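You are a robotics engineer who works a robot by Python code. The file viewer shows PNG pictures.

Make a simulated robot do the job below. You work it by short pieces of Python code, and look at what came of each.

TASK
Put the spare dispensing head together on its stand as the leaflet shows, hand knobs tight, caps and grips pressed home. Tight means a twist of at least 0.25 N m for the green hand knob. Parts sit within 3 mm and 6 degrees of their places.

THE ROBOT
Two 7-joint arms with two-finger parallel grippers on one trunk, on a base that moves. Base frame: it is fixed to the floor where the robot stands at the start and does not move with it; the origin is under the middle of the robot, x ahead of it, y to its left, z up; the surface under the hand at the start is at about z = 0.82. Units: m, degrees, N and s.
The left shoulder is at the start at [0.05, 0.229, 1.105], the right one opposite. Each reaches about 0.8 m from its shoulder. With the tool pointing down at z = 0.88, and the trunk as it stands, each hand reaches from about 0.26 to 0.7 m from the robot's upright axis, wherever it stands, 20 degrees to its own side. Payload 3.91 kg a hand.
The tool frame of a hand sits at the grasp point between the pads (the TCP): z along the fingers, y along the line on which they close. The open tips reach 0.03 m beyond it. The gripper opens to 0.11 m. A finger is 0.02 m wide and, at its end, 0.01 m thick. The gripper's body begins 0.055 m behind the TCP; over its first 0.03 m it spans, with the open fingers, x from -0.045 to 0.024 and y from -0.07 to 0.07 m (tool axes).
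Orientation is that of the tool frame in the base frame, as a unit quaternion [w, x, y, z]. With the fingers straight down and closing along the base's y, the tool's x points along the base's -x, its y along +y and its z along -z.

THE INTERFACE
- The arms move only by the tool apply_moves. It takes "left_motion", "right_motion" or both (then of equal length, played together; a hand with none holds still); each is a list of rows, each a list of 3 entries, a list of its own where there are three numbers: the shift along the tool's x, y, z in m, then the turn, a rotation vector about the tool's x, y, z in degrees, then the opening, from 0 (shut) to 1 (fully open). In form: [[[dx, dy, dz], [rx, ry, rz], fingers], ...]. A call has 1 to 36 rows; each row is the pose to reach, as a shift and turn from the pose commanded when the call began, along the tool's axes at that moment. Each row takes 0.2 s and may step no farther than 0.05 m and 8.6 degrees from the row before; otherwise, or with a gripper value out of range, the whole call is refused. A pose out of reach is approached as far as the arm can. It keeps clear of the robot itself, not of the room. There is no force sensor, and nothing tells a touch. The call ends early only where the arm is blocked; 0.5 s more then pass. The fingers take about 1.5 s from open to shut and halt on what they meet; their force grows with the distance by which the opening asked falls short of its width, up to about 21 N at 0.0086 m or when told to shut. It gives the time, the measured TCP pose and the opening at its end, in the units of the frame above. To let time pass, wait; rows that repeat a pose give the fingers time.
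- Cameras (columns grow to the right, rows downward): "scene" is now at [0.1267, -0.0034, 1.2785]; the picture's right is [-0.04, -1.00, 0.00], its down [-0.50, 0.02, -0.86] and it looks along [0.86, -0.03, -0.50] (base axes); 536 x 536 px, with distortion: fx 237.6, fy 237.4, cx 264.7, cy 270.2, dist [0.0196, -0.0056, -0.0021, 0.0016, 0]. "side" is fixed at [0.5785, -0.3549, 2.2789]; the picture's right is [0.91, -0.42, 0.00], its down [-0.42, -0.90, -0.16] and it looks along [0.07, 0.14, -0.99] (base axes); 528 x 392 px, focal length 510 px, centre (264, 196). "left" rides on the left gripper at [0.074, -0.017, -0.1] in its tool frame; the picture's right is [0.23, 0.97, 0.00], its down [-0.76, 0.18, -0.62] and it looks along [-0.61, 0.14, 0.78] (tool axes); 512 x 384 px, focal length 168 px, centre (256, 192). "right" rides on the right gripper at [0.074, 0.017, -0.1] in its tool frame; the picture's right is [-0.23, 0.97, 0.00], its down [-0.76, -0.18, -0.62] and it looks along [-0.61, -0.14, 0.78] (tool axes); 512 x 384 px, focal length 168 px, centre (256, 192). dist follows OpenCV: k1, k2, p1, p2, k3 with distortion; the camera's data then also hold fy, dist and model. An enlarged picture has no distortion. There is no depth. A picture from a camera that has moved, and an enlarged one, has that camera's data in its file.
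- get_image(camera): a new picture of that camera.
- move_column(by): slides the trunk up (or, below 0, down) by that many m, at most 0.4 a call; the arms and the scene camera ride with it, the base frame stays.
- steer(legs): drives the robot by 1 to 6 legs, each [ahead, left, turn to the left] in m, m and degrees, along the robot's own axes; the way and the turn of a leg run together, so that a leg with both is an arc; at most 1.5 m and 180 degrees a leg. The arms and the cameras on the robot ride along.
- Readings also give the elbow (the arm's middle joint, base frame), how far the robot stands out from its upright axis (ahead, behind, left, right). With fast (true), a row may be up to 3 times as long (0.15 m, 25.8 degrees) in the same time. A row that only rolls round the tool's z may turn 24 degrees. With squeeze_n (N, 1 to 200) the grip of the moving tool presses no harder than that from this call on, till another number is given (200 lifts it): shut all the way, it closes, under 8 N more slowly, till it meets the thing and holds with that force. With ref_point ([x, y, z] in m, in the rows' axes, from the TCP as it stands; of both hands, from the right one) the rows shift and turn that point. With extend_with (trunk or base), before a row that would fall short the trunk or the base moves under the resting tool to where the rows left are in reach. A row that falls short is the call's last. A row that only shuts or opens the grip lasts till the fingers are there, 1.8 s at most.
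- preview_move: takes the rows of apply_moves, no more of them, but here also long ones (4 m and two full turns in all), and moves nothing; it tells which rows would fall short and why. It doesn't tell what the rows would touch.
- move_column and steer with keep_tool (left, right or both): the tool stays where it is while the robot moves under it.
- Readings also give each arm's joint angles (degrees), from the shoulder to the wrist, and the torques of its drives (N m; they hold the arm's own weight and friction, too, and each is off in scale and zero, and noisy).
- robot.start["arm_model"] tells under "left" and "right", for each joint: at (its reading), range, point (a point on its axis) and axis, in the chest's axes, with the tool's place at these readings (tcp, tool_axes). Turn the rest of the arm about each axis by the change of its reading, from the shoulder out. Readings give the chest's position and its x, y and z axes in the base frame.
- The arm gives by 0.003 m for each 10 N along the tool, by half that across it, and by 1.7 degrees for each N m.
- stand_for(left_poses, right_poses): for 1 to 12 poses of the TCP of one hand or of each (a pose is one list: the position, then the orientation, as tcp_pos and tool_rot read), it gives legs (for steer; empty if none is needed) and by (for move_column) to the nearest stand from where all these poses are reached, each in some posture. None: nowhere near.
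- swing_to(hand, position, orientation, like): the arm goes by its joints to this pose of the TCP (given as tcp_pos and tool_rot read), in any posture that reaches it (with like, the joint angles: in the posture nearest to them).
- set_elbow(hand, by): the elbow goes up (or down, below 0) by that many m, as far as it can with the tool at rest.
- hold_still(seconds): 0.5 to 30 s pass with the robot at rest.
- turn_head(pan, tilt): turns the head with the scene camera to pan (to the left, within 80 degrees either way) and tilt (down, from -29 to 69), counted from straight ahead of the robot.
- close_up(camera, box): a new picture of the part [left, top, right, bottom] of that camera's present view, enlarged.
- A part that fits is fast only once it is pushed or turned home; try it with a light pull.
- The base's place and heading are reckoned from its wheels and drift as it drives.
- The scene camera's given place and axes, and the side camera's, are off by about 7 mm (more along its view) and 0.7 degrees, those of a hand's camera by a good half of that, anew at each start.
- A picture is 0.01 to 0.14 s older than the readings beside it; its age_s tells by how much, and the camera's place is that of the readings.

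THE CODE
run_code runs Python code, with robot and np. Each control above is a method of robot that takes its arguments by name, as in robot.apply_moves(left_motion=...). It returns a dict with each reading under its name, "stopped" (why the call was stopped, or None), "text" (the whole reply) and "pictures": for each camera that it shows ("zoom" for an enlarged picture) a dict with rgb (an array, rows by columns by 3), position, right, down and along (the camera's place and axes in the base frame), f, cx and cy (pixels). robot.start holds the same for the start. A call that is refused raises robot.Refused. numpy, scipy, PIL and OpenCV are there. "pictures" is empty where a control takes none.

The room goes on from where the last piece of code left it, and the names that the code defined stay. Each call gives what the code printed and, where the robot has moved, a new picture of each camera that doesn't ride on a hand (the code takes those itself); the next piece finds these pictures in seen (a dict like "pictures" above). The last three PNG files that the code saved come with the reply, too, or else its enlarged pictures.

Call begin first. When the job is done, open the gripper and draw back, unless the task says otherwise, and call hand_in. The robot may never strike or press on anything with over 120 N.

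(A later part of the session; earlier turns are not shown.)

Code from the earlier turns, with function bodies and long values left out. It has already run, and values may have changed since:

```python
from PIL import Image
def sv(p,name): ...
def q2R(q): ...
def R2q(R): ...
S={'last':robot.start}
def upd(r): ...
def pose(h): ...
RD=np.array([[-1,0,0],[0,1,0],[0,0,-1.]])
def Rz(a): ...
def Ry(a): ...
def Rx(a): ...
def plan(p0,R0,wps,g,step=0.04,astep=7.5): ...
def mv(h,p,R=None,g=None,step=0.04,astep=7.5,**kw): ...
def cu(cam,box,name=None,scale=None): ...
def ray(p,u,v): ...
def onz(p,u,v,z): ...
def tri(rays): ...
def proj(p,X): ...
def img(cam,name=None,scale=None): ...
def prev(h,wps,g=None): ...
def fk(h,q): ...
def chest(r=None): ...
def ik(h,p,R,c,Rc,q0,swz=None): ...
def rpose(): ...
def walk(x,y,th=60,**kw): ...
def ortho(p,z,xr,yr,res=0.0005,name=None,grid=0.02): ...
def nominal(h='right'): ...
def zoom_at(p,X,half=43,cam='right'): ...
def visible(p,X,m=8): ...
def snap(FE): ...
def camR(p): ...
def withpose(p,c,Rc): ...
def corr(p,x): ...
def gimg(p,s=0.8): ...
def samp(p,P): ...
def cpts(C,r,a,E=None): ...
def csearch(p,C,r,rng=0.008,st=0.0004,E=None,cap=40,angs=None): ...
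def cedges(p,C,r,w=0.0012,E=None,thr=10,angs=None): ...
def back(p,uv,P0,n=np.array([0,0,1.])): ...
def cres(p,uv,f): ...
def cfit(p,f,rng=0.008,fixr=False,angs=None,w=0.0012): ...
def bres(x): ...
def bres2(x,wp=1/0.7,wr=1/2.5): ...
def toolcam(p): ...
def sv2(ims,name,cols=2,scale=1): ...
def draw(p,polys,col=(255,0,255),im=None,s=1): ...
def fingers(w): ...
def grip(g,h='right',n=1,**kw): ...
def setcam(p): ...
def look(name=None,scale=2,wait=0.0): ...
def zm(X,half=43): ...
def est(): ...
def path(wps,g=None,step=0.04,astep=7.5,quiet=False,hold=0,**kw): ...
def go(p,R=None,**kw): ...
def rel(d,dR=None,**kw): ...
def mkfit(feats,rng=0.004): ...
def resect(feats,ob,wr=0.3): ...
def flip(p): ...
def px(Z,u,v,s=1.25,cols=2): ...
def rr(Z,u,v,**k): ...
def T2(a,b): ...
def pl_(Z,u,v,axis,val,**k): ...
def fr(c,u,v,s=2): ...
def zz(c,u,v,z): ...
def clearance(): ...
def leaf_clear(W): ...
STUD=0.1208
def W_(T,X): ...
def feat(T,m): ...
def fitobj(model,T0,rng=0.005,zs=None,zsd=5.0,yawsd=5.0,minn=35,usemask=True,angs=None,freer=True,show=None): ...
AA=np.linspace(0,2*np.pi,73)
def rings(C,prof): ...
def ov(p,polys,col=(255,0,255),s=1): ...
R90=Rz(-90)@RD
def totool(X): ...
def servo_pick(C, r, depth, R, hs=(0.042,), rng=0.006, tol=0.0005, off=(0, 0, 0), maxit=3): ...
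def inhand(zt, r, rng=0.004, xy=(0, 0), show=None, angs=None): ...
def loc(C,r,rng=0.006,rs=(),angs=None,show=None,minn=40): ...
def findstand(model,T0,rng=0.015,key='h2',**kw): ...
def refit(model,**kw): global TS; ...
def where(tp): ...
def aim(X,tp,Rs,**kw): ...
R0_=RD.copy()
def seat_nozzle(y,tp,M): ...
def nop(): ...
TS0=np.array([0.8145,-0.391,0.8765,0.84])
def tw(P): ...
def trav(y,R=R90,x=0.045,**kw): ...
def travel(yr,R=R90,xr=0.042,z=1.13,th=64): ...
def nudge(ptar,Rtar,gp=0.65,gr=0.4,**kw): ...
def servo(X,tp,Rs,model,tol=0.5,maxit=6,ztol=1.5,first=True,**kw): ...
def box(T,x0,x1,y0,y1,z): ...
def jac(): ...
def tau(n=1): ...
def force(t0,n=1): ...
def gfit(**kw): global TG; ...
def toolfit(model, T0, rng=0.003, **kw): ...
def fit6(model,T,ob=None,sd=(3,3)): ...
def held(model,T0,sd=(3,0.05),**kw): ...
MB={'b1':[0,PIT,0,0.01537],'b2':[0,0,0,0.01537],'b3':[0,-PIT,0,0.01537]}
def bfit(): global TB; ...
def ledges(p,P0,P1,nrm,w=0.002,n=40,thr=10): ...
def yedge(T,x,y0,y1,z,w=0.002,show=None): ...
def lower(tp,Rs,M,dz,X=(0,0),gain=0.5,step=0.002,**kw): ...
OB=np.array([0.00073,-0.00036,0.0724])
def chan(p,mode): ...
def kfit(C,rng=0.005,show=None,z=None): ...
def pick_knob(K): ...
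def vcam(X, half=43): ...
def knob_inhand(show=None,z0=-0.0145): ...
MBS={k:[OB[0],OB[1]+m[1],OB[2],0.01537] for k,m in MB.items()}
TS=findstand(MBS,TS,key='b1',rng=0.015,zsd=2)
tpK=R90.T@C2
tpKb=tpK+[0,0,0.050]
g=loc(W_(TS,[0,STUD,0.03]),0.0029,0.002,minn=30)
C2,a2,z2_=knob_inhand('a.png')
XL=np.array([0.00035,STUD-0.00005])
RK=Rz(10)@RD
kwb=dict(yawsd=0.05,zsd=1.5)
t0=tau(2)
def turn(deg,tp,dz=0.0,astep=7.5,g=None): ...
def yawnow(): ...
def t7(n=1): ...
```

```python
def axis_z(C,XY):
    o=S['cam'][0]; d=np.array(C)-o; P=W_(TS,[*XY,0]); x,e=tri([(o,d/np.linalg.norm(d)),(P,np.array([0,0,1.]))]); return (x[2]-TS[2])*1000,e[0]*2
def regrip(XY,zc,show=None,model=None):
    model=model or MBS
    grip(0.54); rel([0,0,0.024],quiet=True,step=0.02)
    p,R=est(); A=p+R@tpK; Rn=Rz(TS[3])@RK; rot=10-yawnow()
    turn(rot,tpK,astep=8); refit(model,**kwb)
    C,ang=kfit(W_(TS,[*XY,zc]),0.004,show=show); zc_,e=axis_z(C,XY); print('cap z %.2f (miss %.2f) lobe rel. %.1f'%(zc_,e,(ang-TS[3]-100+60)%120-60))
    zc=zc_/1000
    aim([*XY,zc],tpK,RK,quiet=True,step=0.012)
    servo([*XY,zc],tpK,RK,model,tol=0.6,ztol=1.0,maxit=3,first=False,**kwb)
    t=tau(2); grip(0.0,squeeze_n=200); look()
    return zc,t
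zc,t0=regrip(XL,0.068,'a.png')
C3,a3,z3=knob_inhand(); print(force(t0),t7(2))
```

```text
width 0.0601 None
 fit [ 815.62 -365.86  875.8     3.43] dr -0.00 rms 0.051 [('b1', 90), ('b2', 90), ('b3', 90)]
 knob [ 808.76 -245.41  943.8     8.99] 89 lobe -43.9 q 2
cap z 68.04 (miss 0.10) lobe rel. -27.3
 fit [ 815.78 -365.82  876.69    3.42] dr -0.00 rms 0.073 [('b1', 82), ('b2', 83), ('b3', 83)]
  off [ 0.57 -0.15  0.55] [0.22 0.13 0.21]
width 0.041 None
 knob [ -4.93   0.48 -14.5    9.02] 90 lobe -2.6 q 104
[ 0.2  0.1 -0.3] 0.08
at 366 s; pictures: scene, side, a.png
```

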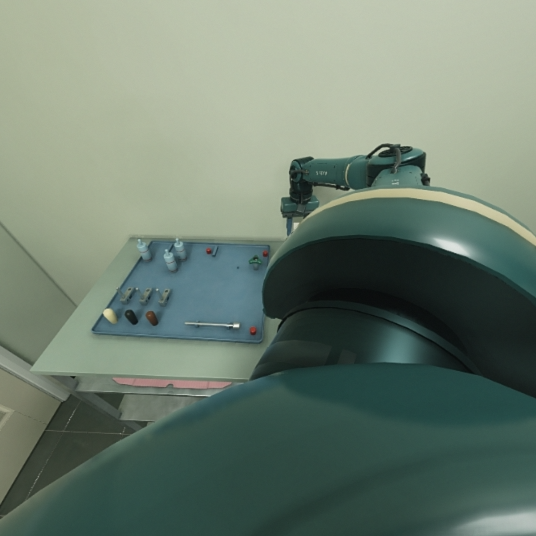

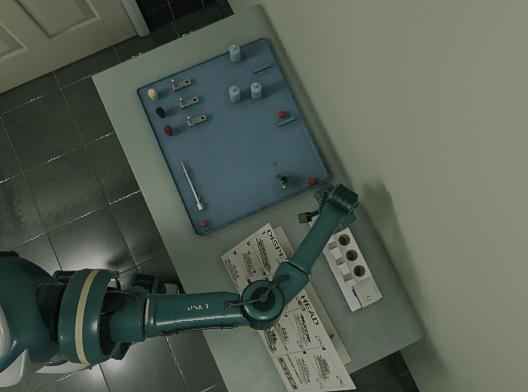

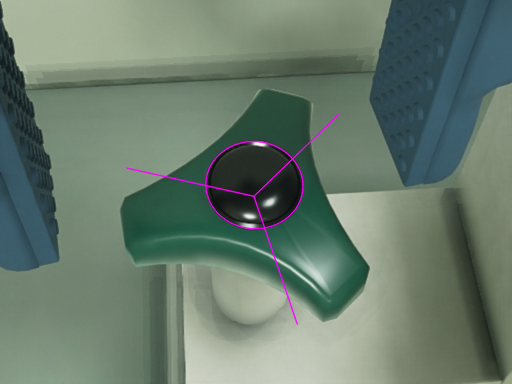

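```python
def kfit(C,rng=0.005,show=None,z=None):
    z=z or zm(np.array(C)-[0,0,0.003],50); zg=chan(z,'green'); g,uv,n=cfit(zg,[*C,0.00907],rng,w=0.0008)
    if g is None or n<40 or abs(g[3]-0.00907)>0.0006:
        Image.fromarray(flip(z).astype('uint8')).save('fail.png'); raise RuntimeError('knob lost %s %s'%(g,n))
    a_=np.asarray(z['rgb']).astype(float); zg['_g']=np.repeat(np.clip(((a_[...,1]-np.maximum(a_[...,0],a_[...,2]))/(a_[...,1]+1)-0.16)/0.05,0,1)[...,None],3,-1)
    a=np.radians(np.arange(0,360,1.)); tot=0
    for r_ in (0.018,0.020,0.022):
        v,ok=samp(zg,cpts(g[:3]-[0,0,0.005],np.full(360,r_),a)); tot+=(v[:,0]*np.exp(3j*a)).sum()
    ang=np.degrees(np.angle(tot))/3
    print(' knob',(g*1000).round(2),n,'lobe %.1f'%ang,'q %.0f'%abs(tot))
    if show:
        Image.fromarray(ov(z,[cpts(g[:3],np.full(73,g[3]),AA)]+[[g[:3]-[0,0,.005],g[:3]+Rz(ang+120*i)@[0.0253,0,-0.005]] for i in range(3)])).save(show)
    return g[:3],ang
def stroke(XY,zc,step=15,lim=0.2,model=None):
    refit(model or MBS,**kwb); p,R=est(); tp=R.T@(W_(TS,[*XY,zc])-p); S['tp']=tp
    rel([0,0,-0.0006],quiet=True); out=[]
    for i in range(120//step):
        turn(-step,tp,-0.0024*step/360); t=t7(); 
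        if t>lim: t=t7(3)
        out.append(round(t,2))
        if t>lim: print('torques',out,'yaw %.1f'%yawnow(),'F',force(t0),'w',S['last']['right_gripper_width']); return True
    print('torques',out,'F',force(t0)); return False
nop()
done=stroke(XL,zc)
for k in range(2):
    if done: break
    zc,t0=regrip(XL,zc-0.0008,'a.png'); done=stroke(XL,zc,step=15 if zc>0.0665 else 8)
```

```text
fit [ 816.53 -366.11  876.53    3.38] dr -0.00 rms 0.078 [('b1', 83), ('b2', 83), ('b3', 83)]
torques [np.float64(0.11), np.float64(0.14), np.float64(0.13), np.float64(0.12), np.float64(0.13), np.float64(0.1), np.float64(0.13), np.float64(0.11)] F [-0.1 -4.7 -4.6]
width 0.0597 None
 fit [ 815.95 -365.06  876.23    3.47] dr -0.00 rms 0.055 [('b1', 90), ('b2', 90), ('b3', 90)]
 knob [ 809.12 -244.5   943.47    9.04] 90 lobe -16.1 q 225
cap z 67.50 (miss 0.02) lobe rel. 0.5
 fit [ 816.95 -365.05  876.44    3.56] dr -0.01 rms 0.078 [('b1', 82), ('b2', 83), ('b3', 83)]
  off [ 0.68 -0.14  1.54] [-0.03  0.09 -0.32]
 fit [ 816.26 -365.01  876.33    3.58] dr -0.01 rms 0.065 [('b1', 81), ('b2', 81), ('b3', 81)]
  off [ 1.02  0.61 -0.57] [-0.13  0.03  0.09]
 fit [ 816.12 -364.83  875.63    3.44] dr -0.01 rms 0.083 [('b1', 78), ('b2', 78), ('b3', 80)]
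  off [-1.66  1.04 -0.17] [-0.01  0.1   0.26]
width 0.0409 None
 fit [ 816.67 -364.97  875.64    3.49] dr -0.01 rms 0.073 [('b1', 78), ('b2', 78), ('b3', 80)]
torques [np.float64(0.11), np.float64(0.06), np.float64(0.13), np.float64(0.12), np.float64(0.13), np.float64(0.13), np.float64(0.11), np.float64(0.04)] F [-1.1 -1.9  0.6]
width 0.0598 None
 fit [ 817.02 -367.22  877.5     3.52] dr -0.00 rms 0.054 [('b1', 90), ('b2', 90), ('b3', 90)]
 knob [ 810.23 -246.77  944.2     9.05] 90 lobe -16.3 q 227
cap z 67.21 (miss 0.06) lobe rel. 0.2
 fit [ 815.92 -365.61  876.77    3.53] dr -0.00 rms 0.062 [('b1', 79), ('b2', 79), ('b3', 80)]
  off [-1.12 -1.66  0.29] [ 0.05 -0.07  0.16]
 fit [ 816.45 -364.5   876.26    3.51] dr -0.01 rms 0.069 [('b1', 79), ('b2', 79), ('b3', 80)]
  off [-0.03 -0.57 -0.43] [0.1  0.02 0.1 ]
width 0.0409 None
 fit [ 816.46 -364.59  876.22    3.49] dr -0.01 rms 0.072 [('b1', 79), ('b2', 79), ('b3', 80)]
torques [np.float64(0.12), np.float64(0.12), np.float64(0.12), np.float64(0.05), np.float64(0.05), np.float64(0.11), np.float64(0.11), np.float64(0.11)] F [2.  1.1 0.3]
at 402 s; pictures: scene, side, n.png, a.png
```

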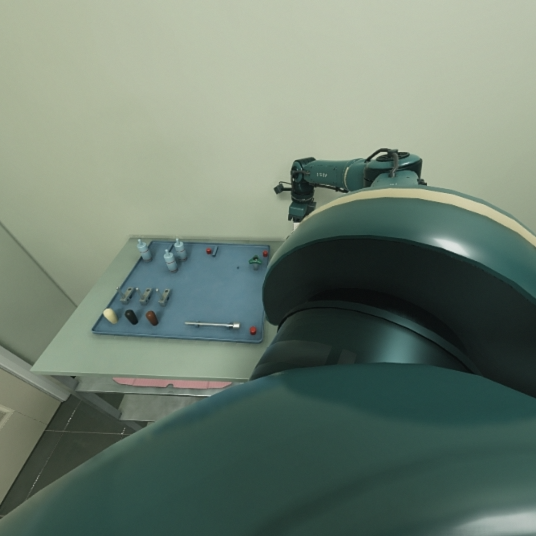

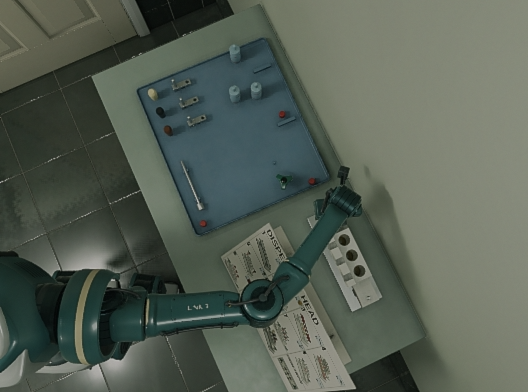

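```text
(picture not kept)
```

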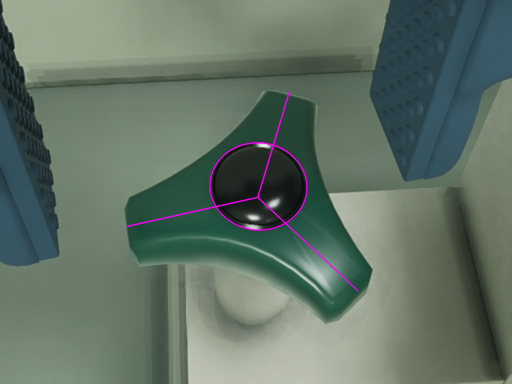

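```python
import io, contextlib
def quiet(f,*a,**k):
    b=io.StringIO()
    try:
        with contextlib.redirect_stdout(b): return f(*a,**k)
    finally:
        for l in b.getvalue().split('\n'):
            if l and not l.startswith(' ') and not l.startswith('width'): print(l.replace('np.float64',''))
nop()
for k in range(6):
    zc,t0=quiet(regrip,XL,zc-0.0004,'a.png'); done=quiet(stroke,XL,zc,step=15 if zc>0.0662 else 10)
    if done: break
```

```text
cap z 66.75 (miss 0.06) lobe rel. 0.0
torques [(0.13), (0.1), (0.11), (0.08), (0.11), (0.13), (0.1), (0.08)] F [ 5.3 -1.4 -3.5]
cap z 66.42 (miss 0.18) lobe rel. -0.1
torques [(0.12), (0.15), (0.17), (0.1), (0.05), (0.13), (0.13), (0.12)] F [-7.6 -0.9  1.3]
cap z 65.93 (miss 0.04) lobe rel. -0.2
torques [(0.12), (0.11), (0.12), (0.06), (0.11), (0.03), (0.09), (0.14), (0.14), (0.11), (0.1), (0.13)] F [-1.3 -1.6 -0.6]
cap z 65.63 (miss 0.02) lobe rel. -0.1
torques [(0.11), (0.14), (0.16), (0.14), (0.13), (0.14), (0.14), (0.12), (0.15), (0.14), (0.12), (0.12)] F [-0.7  0.5  1.3]
cap z 65.23 (miss 0.02) lobe rel. 0.4
torques [(0.11), (0.15), (0.12), (0.14), (0.13), (0.14), (0.12), (0.09), (0.15), (0.1), (0.15), (0.18)] F [ 0.8 -2.  -5.1]
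cap z 64.88 (miss 0.00) lobe rel. 0.7
torques [(0.13), (0.15), (0.21)] yaw -20.1 F [-0.3  2.   1.8] w 0.0408
at 498 s; pictures: scene, side, n.png, a.png
```

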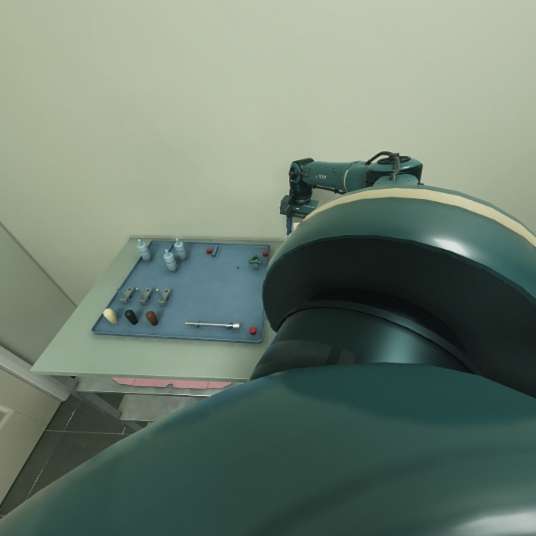

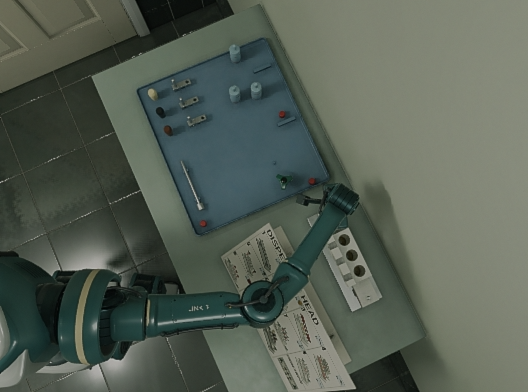

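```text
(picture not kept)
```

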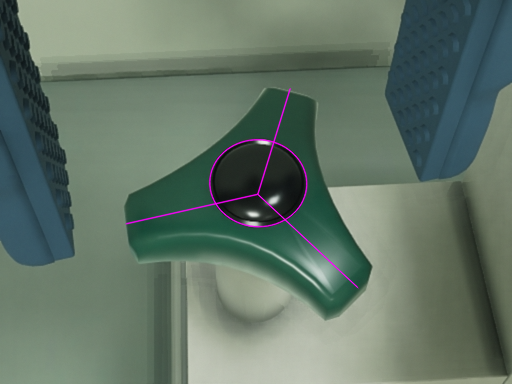

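```python
def tighten(target=0.55,step=5,maxyaw=-112):
    while yawnow()>maxyaw+step:
        turn(-step,S['tp']); t=t7(3); print('yaw %.1f t7 %.2f'%(yawnow(),t),'lag',S['ea'].round(1),'w',S['last']['right_gripper_width'],'F',force(t0))
        if t>=target: return True
    return False
print(tighten())
look(); C3,a3,z3=knob_inhand('a.png')
```

```text
yaw -25.1 t7 0.25 lag [-0.   0.1  0.6] w 0.0408 F [-4.8 -1.1 -0.2]
yaw -30.1 t7 0.25 lag [0.1 0.2 0.5] w 0.0408 F [-1.1 -0.4 -0.7]
yaw -35.1 t7 0.25 lag [0.1 0.1 0.7] w 0.0408 F [-3.1  1.5  1.8]
yaw -40.1 t7 0.25 lag [0.1 0.1 0.7] w 0.0408 F [-1.8  0.3  2.2]
yaw -45.1 t7 0.29 lag [0.1 0.1 0.9] w 0.0408 F [0.7 1.3 1.2]
yaw -50.1 t7 0.31 lag [0.1 0.1 0.8] w 0.0408 F [ 3.3  1.8 -0. ]
yaw -55.1 t7 0.30 lag [0.3 0.1 0.8] w 0.0408 F [1.7 1.5 0.6]
yaw -60.1 t7 0.32 lag [0.  0.2 0.8] w 0.0408 F [1.  1.8 1.1]
yaw -65.1 t7 0.34 lag [0.1 0.3 0.9] w 0.0408 F [ 3.2  2.2 -0.5]
yaw -70.1 t7 0.35 lag [0.  0.2 0.9] w 0.0408 F [2.4 2.1 0.1]
yaw -75.1 t7 0.37 lag [0.1 0.1 0.7] w 0.0408 F [ 3.   1.3 -1.4]
yaw -80.1 t7 0.36 lag [0.1 0.1 0.8] w 0.0408 F [ 3.7 -0.3 -0.5]
yaw -85.1 t7 0.38 lag [0.2 0.2 1.1] w 0.0408 F [ 6.   1.5 -1.7]
yaw -90.1 t7 0.37 lag [0.2 0.1 1.1] w 0.0408 F [ 3.   0.9 -0.2]
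yaw -95.1 t7 0.41 lag [0.2 0.1 0.9] w 0.0408 F [ 3.   0.5 -0. ]
yaw -100.1 t7 0.40 lag [0.2 0.1 1.3] w 0.0408 F [ 5.1 -0.5 -1.6]
yaw -105.1 t7 0.37 lag [0.2 0.1 1. ] w 0.0408 F [-0.  -3.5  0. ]
yaw -110.1 t7 0.38 lag [0.2 0.1 1.3] w 0.0408 F [ 6.2 -2.4 -3.4]
False
 knob [ -5.1   -0.88 -14.5    9.22] 82 lobe -1.0 q 217
at 525 s; pictures: scene, side, a.png
```

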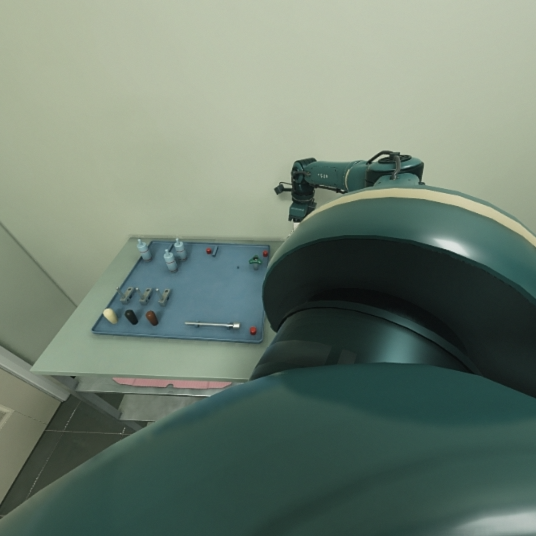

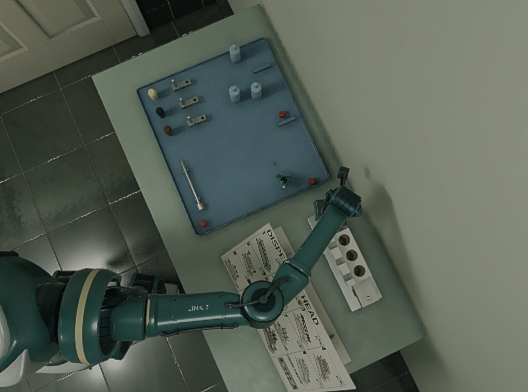

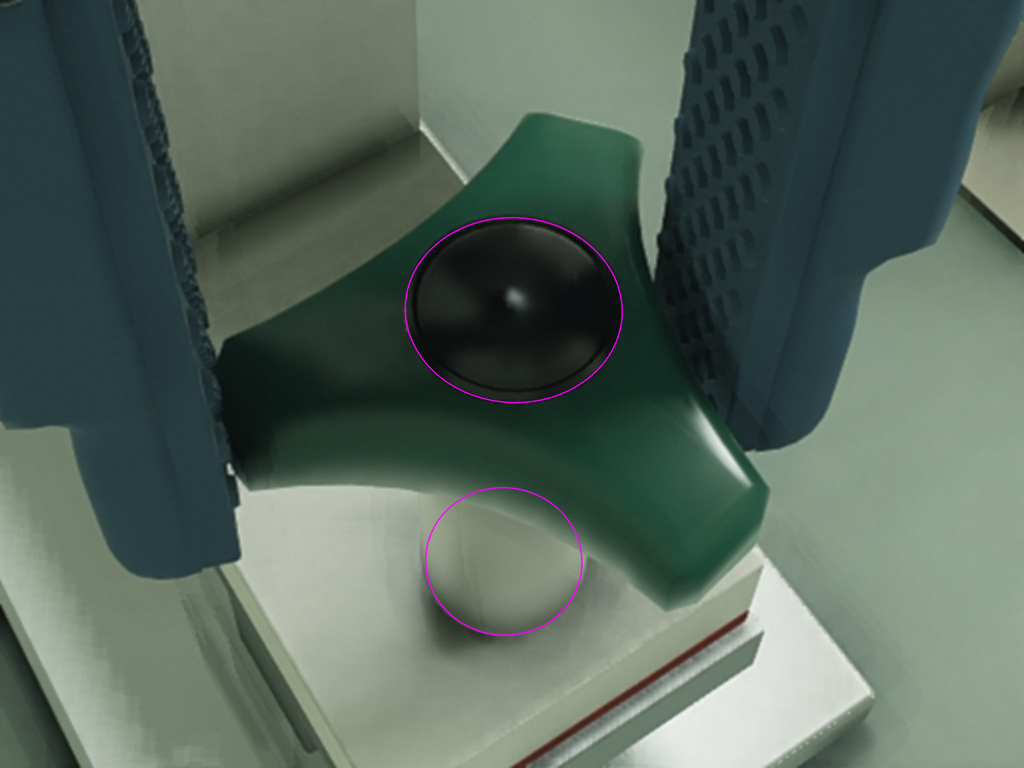

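```python
zc,t0=regrip(XL,zc-0.0003,'a.png'); refit(MBS,yawsd=1); p,R=est(); S['tp']=R.T@(W_(TS,[*XL,zc])-p)
print(tighten(0.54,step=8))
```

```text
width 0.0599 None
 fit [ 816.12 -364.97  876.3     3.63] dr -0.00 rms 0.052 [('b1', 90), ('b2', 90), ('b3', 90)]
 knob [ 808.8  -244.67  940.89    9.  ] 90 lobe -15.2 q 228
cap z 64.58 (miss 0.24) lobe rel. 1.2
 fit [ 814.63 -365.31  876.9     3.47] dr -0.01 rms 0.070 [('b1', 77), ('b2', 78), ('b3', 80)]
  off [-1.67  0.54  1.42] [ 0.14  0.2  -0.05]
 fit [ 816.26 -365.09  876.48    3.41] dr -0.00 rms 0.073 [('b1', 78), ('b2', 79), ('b3', 80)]
  off [-0.21  0.04 -0.1 ] [ 0.11  0.23 -0.02]
width 0.041 None
 fit [ 816.18 -365.02  876.6     3.41] dr -0.01 rms 0.076 [('b1', 78), ('b2', 79), ('b3', 80)]
yaw 2.0 t7 0.42 lag [-0.   0.   1.1] w 0.0406 F [-1.1 -0.4 -0.3]
yaw -6.0 t7 0.46 lag [-0.  -0.1  1.2] w 0.0406 F [10.8 -0.3 -6.4]
yaw -14.0 t7 0.48 lag [-0.   0.1  1.1] w 0.0406 F [ 8.5 -0.9 -6.2]
yaw -22.0 t7 0.48 lag [0.1 0.1 1.1] w 0.0406 F [11.8 -0.  -6.6]
yaw -30.0 t7 0.51 lag [0.1 0.2 1.3] w 0.0407 F [ 5.8 -0.  -0.8]
yaw -38.0 t7 0.57 lag [0.1 0.1 1.7] w 0.0407 F [10.7  1.8 -3.9]
True
at 544 s; pictures: scene, side, a.png
```

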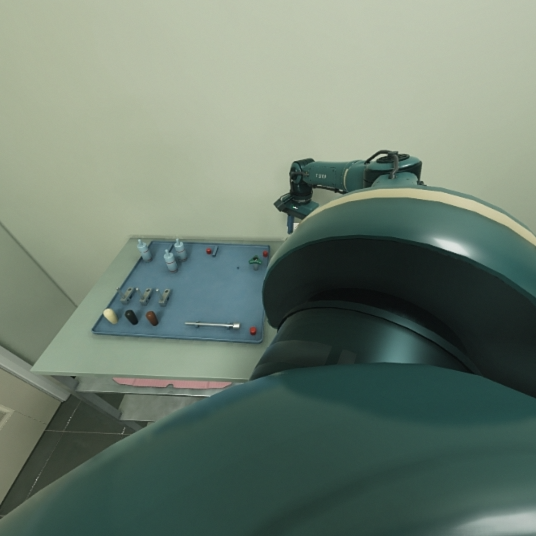

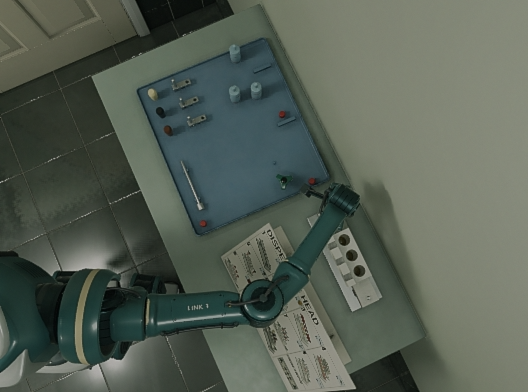

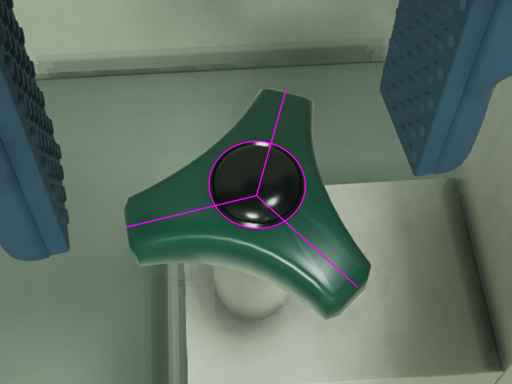

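```python
turn(1.0,S['tp']); grip(0.54); rel([0,0,0.03],quiet=True,step=0.02); turn(10-yawnow(),tpK); refit(MBS,yawsd=1)
C,ang=kfit(W_(TS,[*XL,0.0644]),0.004); print(axis_z(C,XL),'lobe rel',(ang-TS[3]-100+60)%120-60); KL_ANG=ang-TS[3]
rel([0,0,0.08],quiet=True)
trav(-0.07,R0_)
K2=pick_knob(tw([0.7438,-0.1251,0.8765]))
C0,a0,z0_=knob_inhand()
grip(0.0,squeeze_n=200); look(); C1,a1,z1_=knob_inhand()
rel([0,0,0.04],step=0.01); look(); C2,a2,z2_=knob_inhand('a.png')
```

```text
width 0.0598 None
 fit [ 815.56 -364.1   876.4     3.48] dr -0.00 rms 0.050 [('b1', 90), ('b2', 90), ('b3', 90)]
 knob [ 808.72 -243.79  940.8     8.98] 90 lobe 56.1 q 290
(np.float64(64.67670401329396), 0.24) lobe rel -47.36215438579311
robot [0.0249, -0.0755, 66.6] stop None
 knob [ 734.84 -104.61  876.5     8.94] 85 lobe 2.0 q 231
 knob [ 735.05 -105.32  876.5     9.13] 90 lobe 1.2 q 258
 knob [ 735.39 -104.46  876.5     9.13] 87 lobe 1.3 q 230
  resid [ 0.73 -0.79  1.23]
 knob [ 735.67 -102.34  876.5     9.03] 88 lobe 1.4 q 223
  resid [-0.22  0.04  2.79]
 knob [ 735.23 -102.36  876.5     9.06] 87 lobe 1.2 q 226
  resid [-0.39  0.44 -0.71]
 knob [ -5.19   0.87 -14.5    9.01] 89 lobe -1.0 q 223
width 0.0407 None
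 knob [ -4.68   1.09 -14.5    9.04] 84 lobe -0.6 q 165
-> [ 740.9 -102.9  932.4] err [-0.7 -3.5 -0.4] ang [-0.  -0.1  0.1] w 0.0407 elb z 1.2941
 knob [ -4.71   1.06 -14.5    9.05] 83 lobe -1.2 q 175
at 561 s; pictures: scene, side, a.png
```

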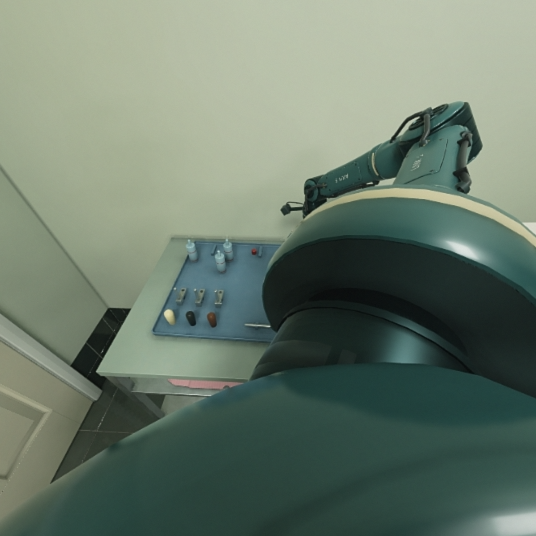

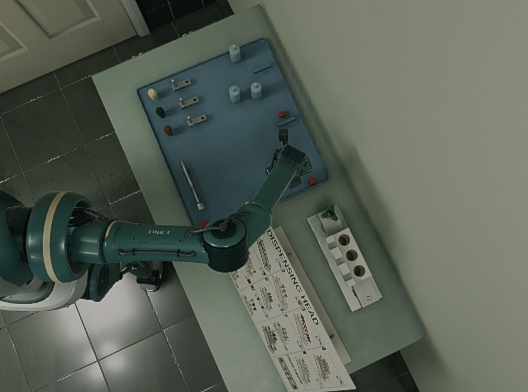

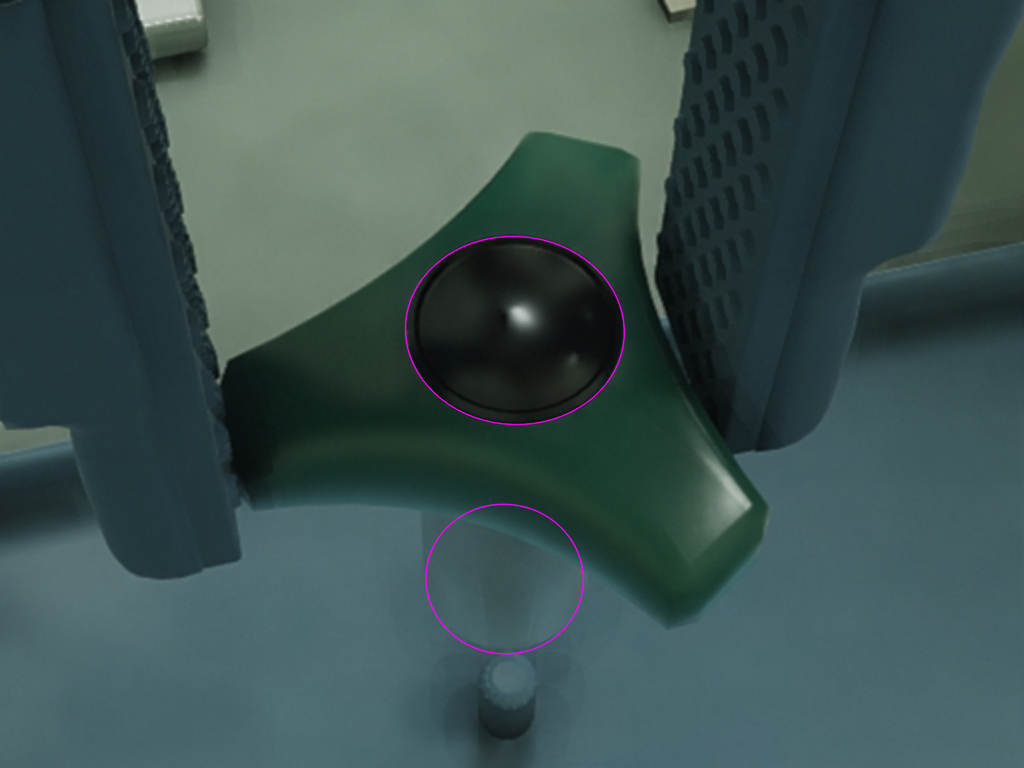

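```python
rel([0,0,0.06],quiet=True)
trav(-0.45,R0_)
aim([0.0,-0.11,0.19],[0,0,0],RK); look()
TS=findstand(MBS,TS,key='b3',rng=0.015,zsd=2); 
C2,a2,z2_=knob_inhand(z0=-0.0153)
tpK=R90.T@C2; tpKb=tpK+[0,0,0.050]
aim([0,-STUD,0.075],tpKb,RK); refit(MBS,yawsd=0.1); look('b.png',1)
g=loc(W_(TS,[0,-STUD,0.03]),0.0029,0.002,minn=30); print(Rz(TS[3]).T@(g[:3]-TS[:3])*1000)
C2,a2,z2_=knob_inhand('a.png',z0=-0.0153); print(S['last']['right_joint angles'],clearance())
```

```text
robot [0.0462, -0.4586, 67.3] stop None
-> [ 822.2 -473.9 1066.4] err [-2.1  1.4  1. ] ang [0.1 0.2 0.1] w 0.0406 elb z 1.2852
 fit [ 820.58 -362.4   876.95    3.84] dr 0.02 rms 0.042 [('b1', 90), ('b2', 90), ('b3', 89)]
 knob [ -4.9    0.59 -15.3    9.03] 89 lobe 2.7 q 225
-> [ 828.1 -478.  1017.2] err [-0.6 -0.6 -1.9] ang [ 0.1 -0.2  0.1] w 0.0406 elb z 1.2663
 fit [ 819.12 -362.43  876.33    3.79] dr 0.00 rms 0.049 [('b1', 90), ('b2', 90)]
 loc [ 827.43 -483.53  906.33    3.14] 79
[   0.27611792 -121.38427649   30.        ]
 knob [ -4.9    0.59 -15.3    9.04] 89 lobe 3.3 q 225
[33.0, 93.5, -50.5, 58.0, -78.1, 76.7, -162.6] 0.16
at 571 s; pictures: scene, side, b.png, a.png
```

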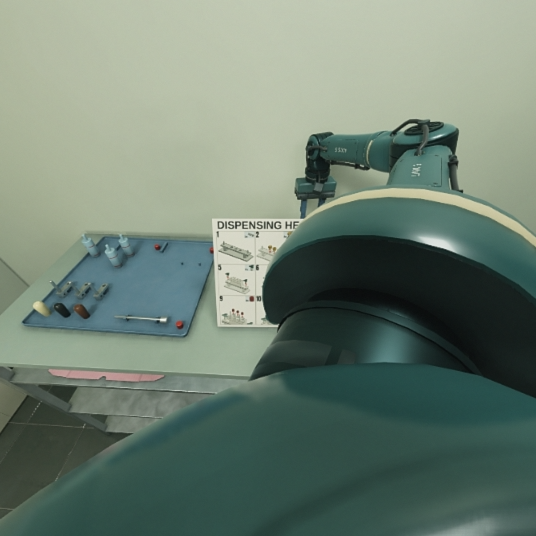

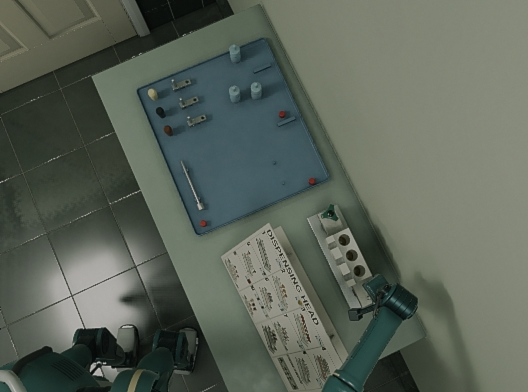

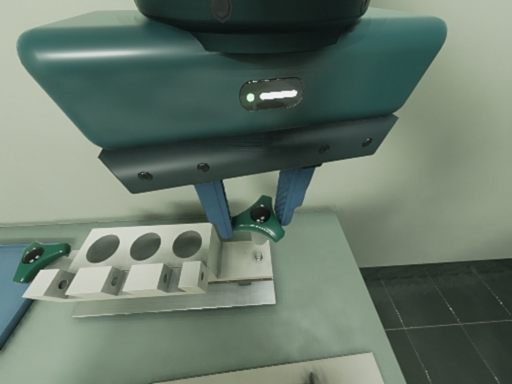

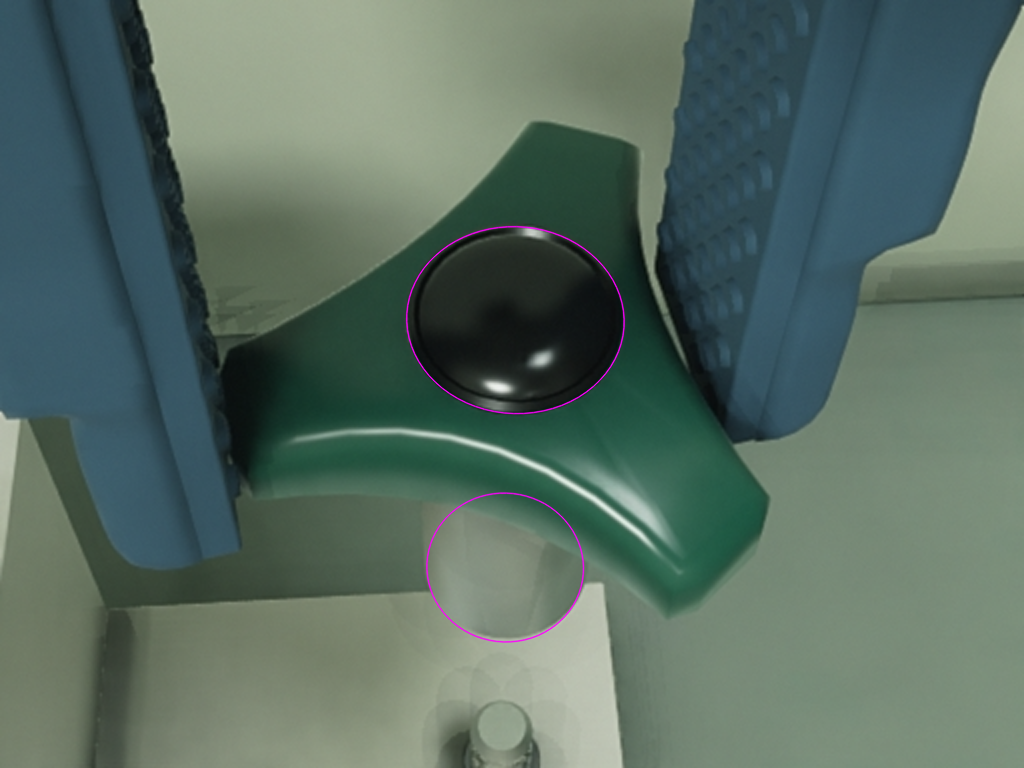

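```python
nop()
XR=np.array([0.0001,-STUD-0.0004]); kwb=dict(yawsd=0.05,zsd=1.5,usemask=False,minn=50)
quiet(servo,[*XR,0.034],tpKb,RK,MBS,tol=0.45,**kwb); print(where(tpKb))
t0=tau(2)
for dz in (0.003,0.002,0.002,0.003,0.003,0.002,0.0015,0.0015,0.001):
    f=lower(tpKb,RK,MBS,dz,X=XR*1000,gain=0.4,**kwb)
    if f[2]<-5.5: break
C3,a3,z3=knob_inhand(z0=-0.0153)
```

```text
[  -0.31622857 -121.68949956   33.77167861]
 fit [ 819.33 -361.88  876.39    3.93] dr -0.00 rms 0.067 [('b1', 90), ('b2', 90), ('b3', 90)]
  at [  -0.49 -121.65   30.95] [-0.07 -0.03 -0.1 ] F [ 2.9  0.5 -2.2]
 fit [ 819.36 -362.17  876.7     3.92] dr 0.00 rms 0.071 [('b1', 90), ('b2', 90), ('b3', 90)]
  at [  -0.43 -121.03   29.45] [-0.16 -0.03 -0.15] F [ 2.4  2.1 -0.5]
 fit [ 818.28 -362.22  877.07    3.84] dr -0.00 rms 0.061 [('b1', 90), ('b2', 90), ('b3', 90)]
  at [  -0.47 -120.74   27.23] [-0.29  0.25 -0.12] F [ 3.5  3.6 -0.8]
 fit [ 819.15 -361.54  875.77    3.78] dr -0.00 rms 0.069 [('b1', 90), ('b2', 90), ('b3', 90)]
  at [  -0.33 -121.01   23.18] [-0.16  0.2  -0.11] F [ 4.2  1.9 -1.7]
 fit [ 817.39 -362.64  874.84    3.9 ] dr -0.00 rms 0.078 [('b1', 89), ('b2', 87), ('b3', 87)]
  at [  -0.22 -121.08   20.7 ] [-0.1   0.2  -0.09] F [ 5.   1.2 -1.9]
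 fit [ 819.86 -361.86  876.87    3.87] dr -0.01 rms 0.070 [('b1', 85), ('b2', 85), ('b3', 85)]
  at [  -0.63 -121.2    19.72] [-0.02  0.23 -0.13] F [10.5  2.7 -5.3]
 fit [ 819.81 -361.83  876.87    3.85] dr -0.00 rms 0.068 [('b1', 85), ('b2', 85), ('b3', 85)]
  at [  -0.63 -121.2    19.72] [-0.02  0.22 -0.11] F [ 8.5  1.9 -6.9]
 knob [ -4.88   0.72 -15.3    9.03] 86 lobe -0.3 q 221
at 579 s; pictures: scene, side, n.png
```

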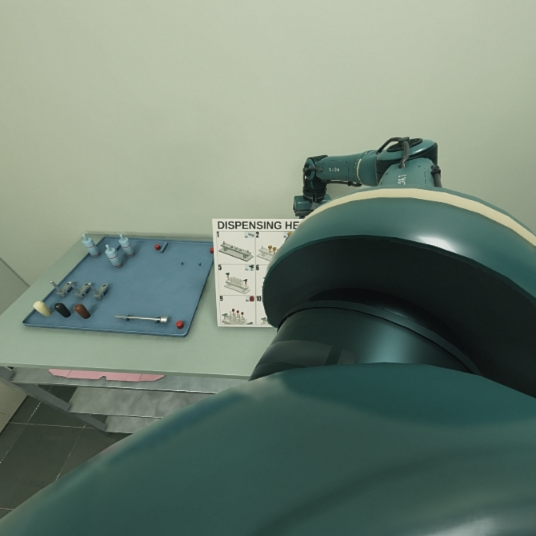

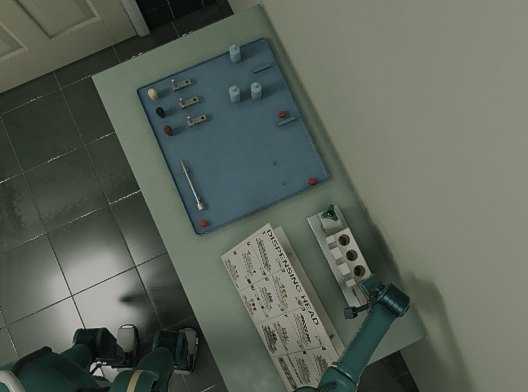

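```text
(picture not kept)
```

```python
nop()
def stroke(XY,zc,step=15,lim=0.2,model=None,pre=0.0006,tp=None):
    if tp is None:
        refit(model or MBS,**kwb); p,R=est(); tp=R.T@(W_(TS,[*XY,zc])-p)
    S['tp']=tp
    if pre: rel([0,0,-pre],quiet=True)
    out=[]
    for i in range(120//step):
        turn(-step,tp,-0.00125*step/360); t=t7(); 
        if t>lim: t=t7(3)
        out.append(round(float(t),2))
        if t>lim: print('torques',out,'yaw %.1f'%yawnow(),'F',force(t0),'w',S['last']['right_gripper_width']); return True
    print('torques',out,'F',force(t0)); return False
done=quiet(stroke,XR,0.069,step=20,pre=0,tp=tpK); zc=0.0688
for k in range(4):
    if done: break
    zc,t0=quiet(regrip,XR,zc-0.0004,'a.png'); done=quiet(stroke,XR,zc,step=30)
```

```text
torques [0.12, 0.1, 0.08, 0.09, 0.06, 0.1] F [ 0.8 -1.5 -2.6]
cap z 68.23 (miss 0.02) lobe rel. -1.6
torques [0.13, 0.12, 0.11, 0.15] F [-6.6  2.4  1.8]
cap z 67.81 (miss 0.00) lobe rel. -1.1
torques [0.1, 0.11, 0.13, 0.13] F [ 1.7  1.8 -0.7]
cap z 67.40 (miss 0.14) lobe rel. -0.8
torques [0.09, 0.09, 0.13, 0.15] F [ 2.3  0.6 -1.1]
cap z 67.12 (miss 0.10) lobe rel. -1.3
torques [0.07, 0.12, 0.13, 0.15] F [ 4.6  0.2 -1.2]
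at 638 s; pictures: scene, side, n.png, a.png
```

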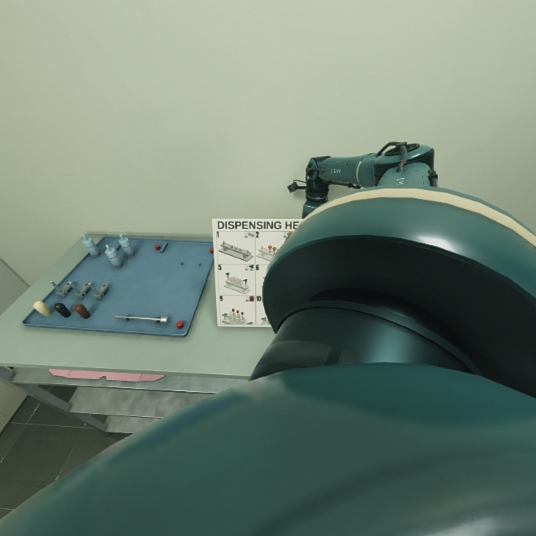

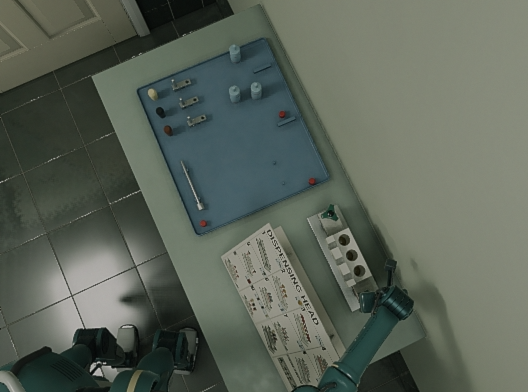

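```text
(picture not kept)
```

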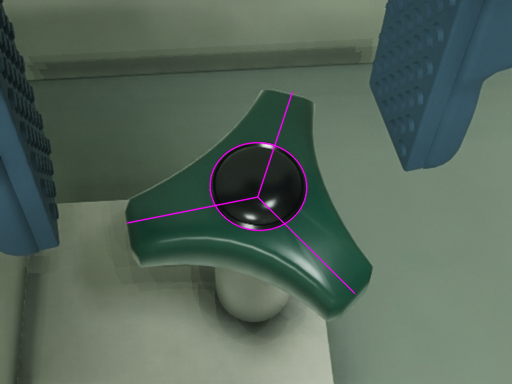

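```python
nop()
for k in range(7):
    zc,t0=quiet(regrip,XR,zc-0.0004); done=quiet(stroke,XR,zc,step=30 if zc>0.0657 else 15,lim=0.23)
    if done: break
```

```text
cap z 66.55 (miss 0.02) lobe rel. -1.4
torques [0.1, 0.15, 0.15, 0.12] F [-8.1 -1.   1.6]
cap z 66.21 (miss 0.06) lobe rel. -1.2
torques [0.08, 0.14, 0.1, 0.13] F [-1.9  0.4  3.1]
cap z 65.76 (miss 0.06) lobe rel. -1.5
torques [0.1, 0.13, 0.13, 0.13] F [ 2.4  0.7 -0.1]
cap z 65.45 (miss 0.14) lobe rel. -0.9
torques [0.13, 0.12, 0.1, 0.06, 0.13, 0.15, 0.16, 0.19] F [2.4 4.8 1.3]
cap z 65.05 (miss 0.04) lobe rel. -0.8
torques [0.21, 0.22, 0.21, 0.27] yaw -49.9 F [ 1.2  2.2 -2.4] w 0.0407
at 707 s; pictures: scene, side, n.png
```

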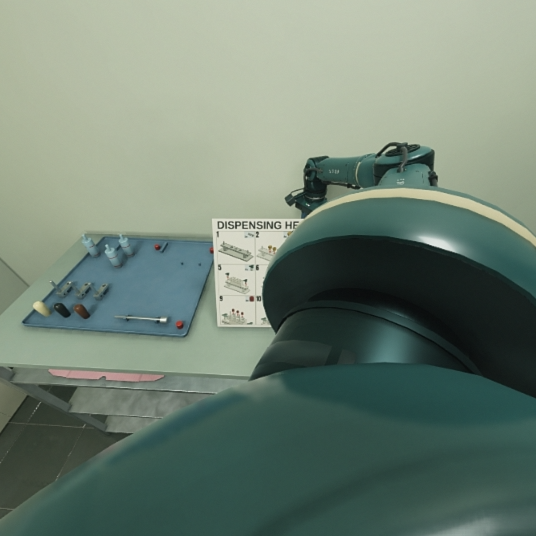

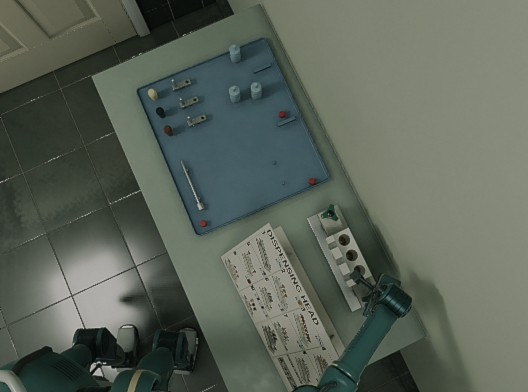

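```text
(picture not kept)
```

```python
nop()
ok=tighten(0.55,step=10,maxyaw=-111)
if not ok:
    zc,t0=quiet(regrip,XR,zc-0.0004); refit(MBS,**kwb); p,R=est(); S['tp']=R.T@(W_(TS,[*XR,zc])-p)
    ok=tighten(0.55,step=8)
print(ok)
```

```text
yaw -59.9 t7 0.25 lag [-0.1 -0.1  0.5] w 0.0406 F [ 5.1 -0.4 -6.1]
yaw -69.9 t7 0.32 lag [0.  0.  0.5] w 0.0407 F [-1.  -1.9 -2.7]
yaw -79.9 t7 0.32 lag [-0.2  0.   0.6] w 0.0406 F [-4.3 -3.7 -2.2]
yaw -89.9 t7 0.35 lag [ 0.1 -0.   0.8] w 0.0407 F [ 6.1 -1.6 -6.5]
yaw -99.9 t7 0.31 lag [ 0.1 -0.1  0.9] w 0.0407 F [ 6.  -1.9 -6.3]
yaw -109.9 t7 0.38 lag [ 0.1 -0.2  0.9] w 0.0407 F [-0.5 -3.8 -3.3]
cap z 64.89 (miss 0.18) lobe rel. -0.3
 fit [ 819.71 -362.37  875.69    3.85] dr -0.00 rms 0.060 [('b1', 81), ('b2', 81), ('b3', 81)]
yaw 2.1 t7 0.45 lag [0.  0.1 1.1] w 0.0411 F [ 0.5 -0.9 -1.2]
yaw -5.9 t7 0.43 lag [-0.  -0.1  0.7] w 0.0411 F [ 4.9  1.8 -1.5]
yaw -13.9 t7 0.47 lag [0.1 0.1 0.7] w 0.0411 F [10.2  1.2 -4.8]
yaw -21.9 t7 0.46 lag [0.1 0.  1.2] w 0.0411 F [-2.4  0.   0.3]
yaw -29.9 t7 0.80 lag [ 0.1 -0.   1.2] w 0.0411 F [-4.3  1.2  0.1]
True
at 734 s; pictures: scene, side, n.png
```

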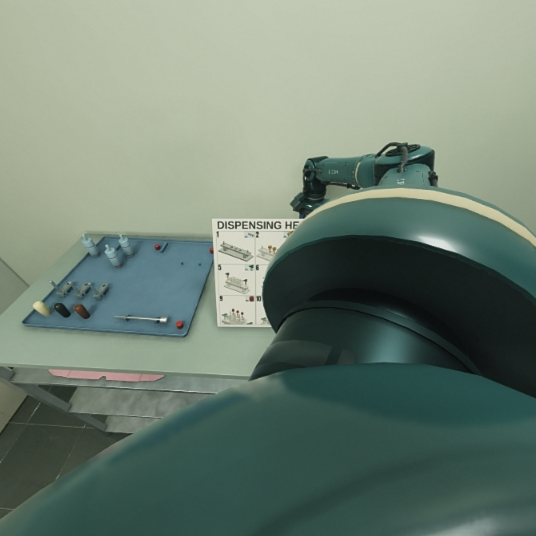

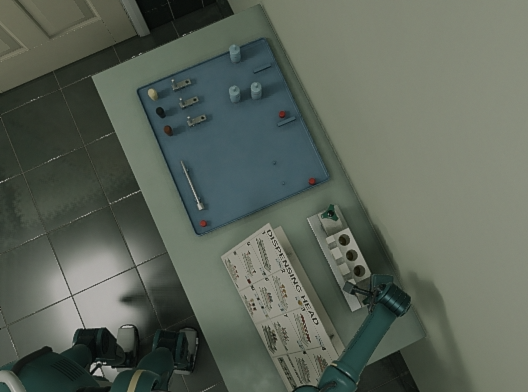

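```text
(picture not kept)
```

```python
turn(1.2,S['tp']); grip(0.54); rel([0,0,0.03],quiet=True,step=0.02); turn(10-yawnow(),tpK); refit(MBS,**kwb)
C,ang=kfit(W_(TS,[*XR,0.0644]),0.004); print(axis_z(C,XR),'lobe rel',(ang-TS[3]-100+60)%120-60); KR_ANG=ang-TS[3]
# from here on the frame TS is the body's: origin at the middle bore's top
aim([0,-STUD,0.16],[0,0,0],RK,quiet=True,g=1.0)
TS=np.array([*W_(TS,OB),TS[3]]); TS0=TS0+np.array([0.0007,-0.0004,0.0724,0])
aim([0.03,-0.015,0.075],[0,0,0],R0_,quiet=True); refit(MB,yawsd=1); TA=TS.copy()
ZA=[zm(W_(TS,X)) for X in ([-0.035,0.045,0.015],[-0.035,-0.045,0.015])]
ims=[]
for z in ZA:
    q=withpose(z,Rz(TS[3]).T@(z['position']-TS[:3]),Rz(TS[3]).T@camR(z)); ims.append(q)
ZA=ims
aim([-0.02,-0.125,0.085],[0,0,0],R0_,quiet=True); refit(MB,yawsd=0.1,usemask=False,minn=60)
def inbody(z): return withpose(z,Rz(TS[3]).T@(z['position']-TS[:3]),Rz(TS[3]).T@camR(z))
ZA+=[inbody(zm(W_(TS,X))) for X in ([-0.035,-0.06,0.012],[-0.035,0.0,0.012])]
sv2([flip(z) for z in ZA],'a.png',2,1.25)
```

```text
width 0.0591 None
 fit [ 818.94 -361.17  876.69    3.83] dr 0.00 rms 0.050 [('b1', 90), ('b2', 90), ('b3', 90)]
 knob [ 827.44 -482.08  941.09    9.08] 89 lobe -53.5 q 258
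(np.float64(64.99921728386914), 0.02) lobe rel -37.296547779805366
 fit [ 820.46 -362.49  948.68    3.77] dr -0.00 rms 0.052 [('b1', 90), ('b2', 90), ('b3', 90)]
 fit [ 820.91 -362.29  949.91    3.78] dr 0.00 rms 0.054 [('b1', 90), ('b2', 90), ('b3', 67)]
at 741 s; pictures: scene, side, a.png
```

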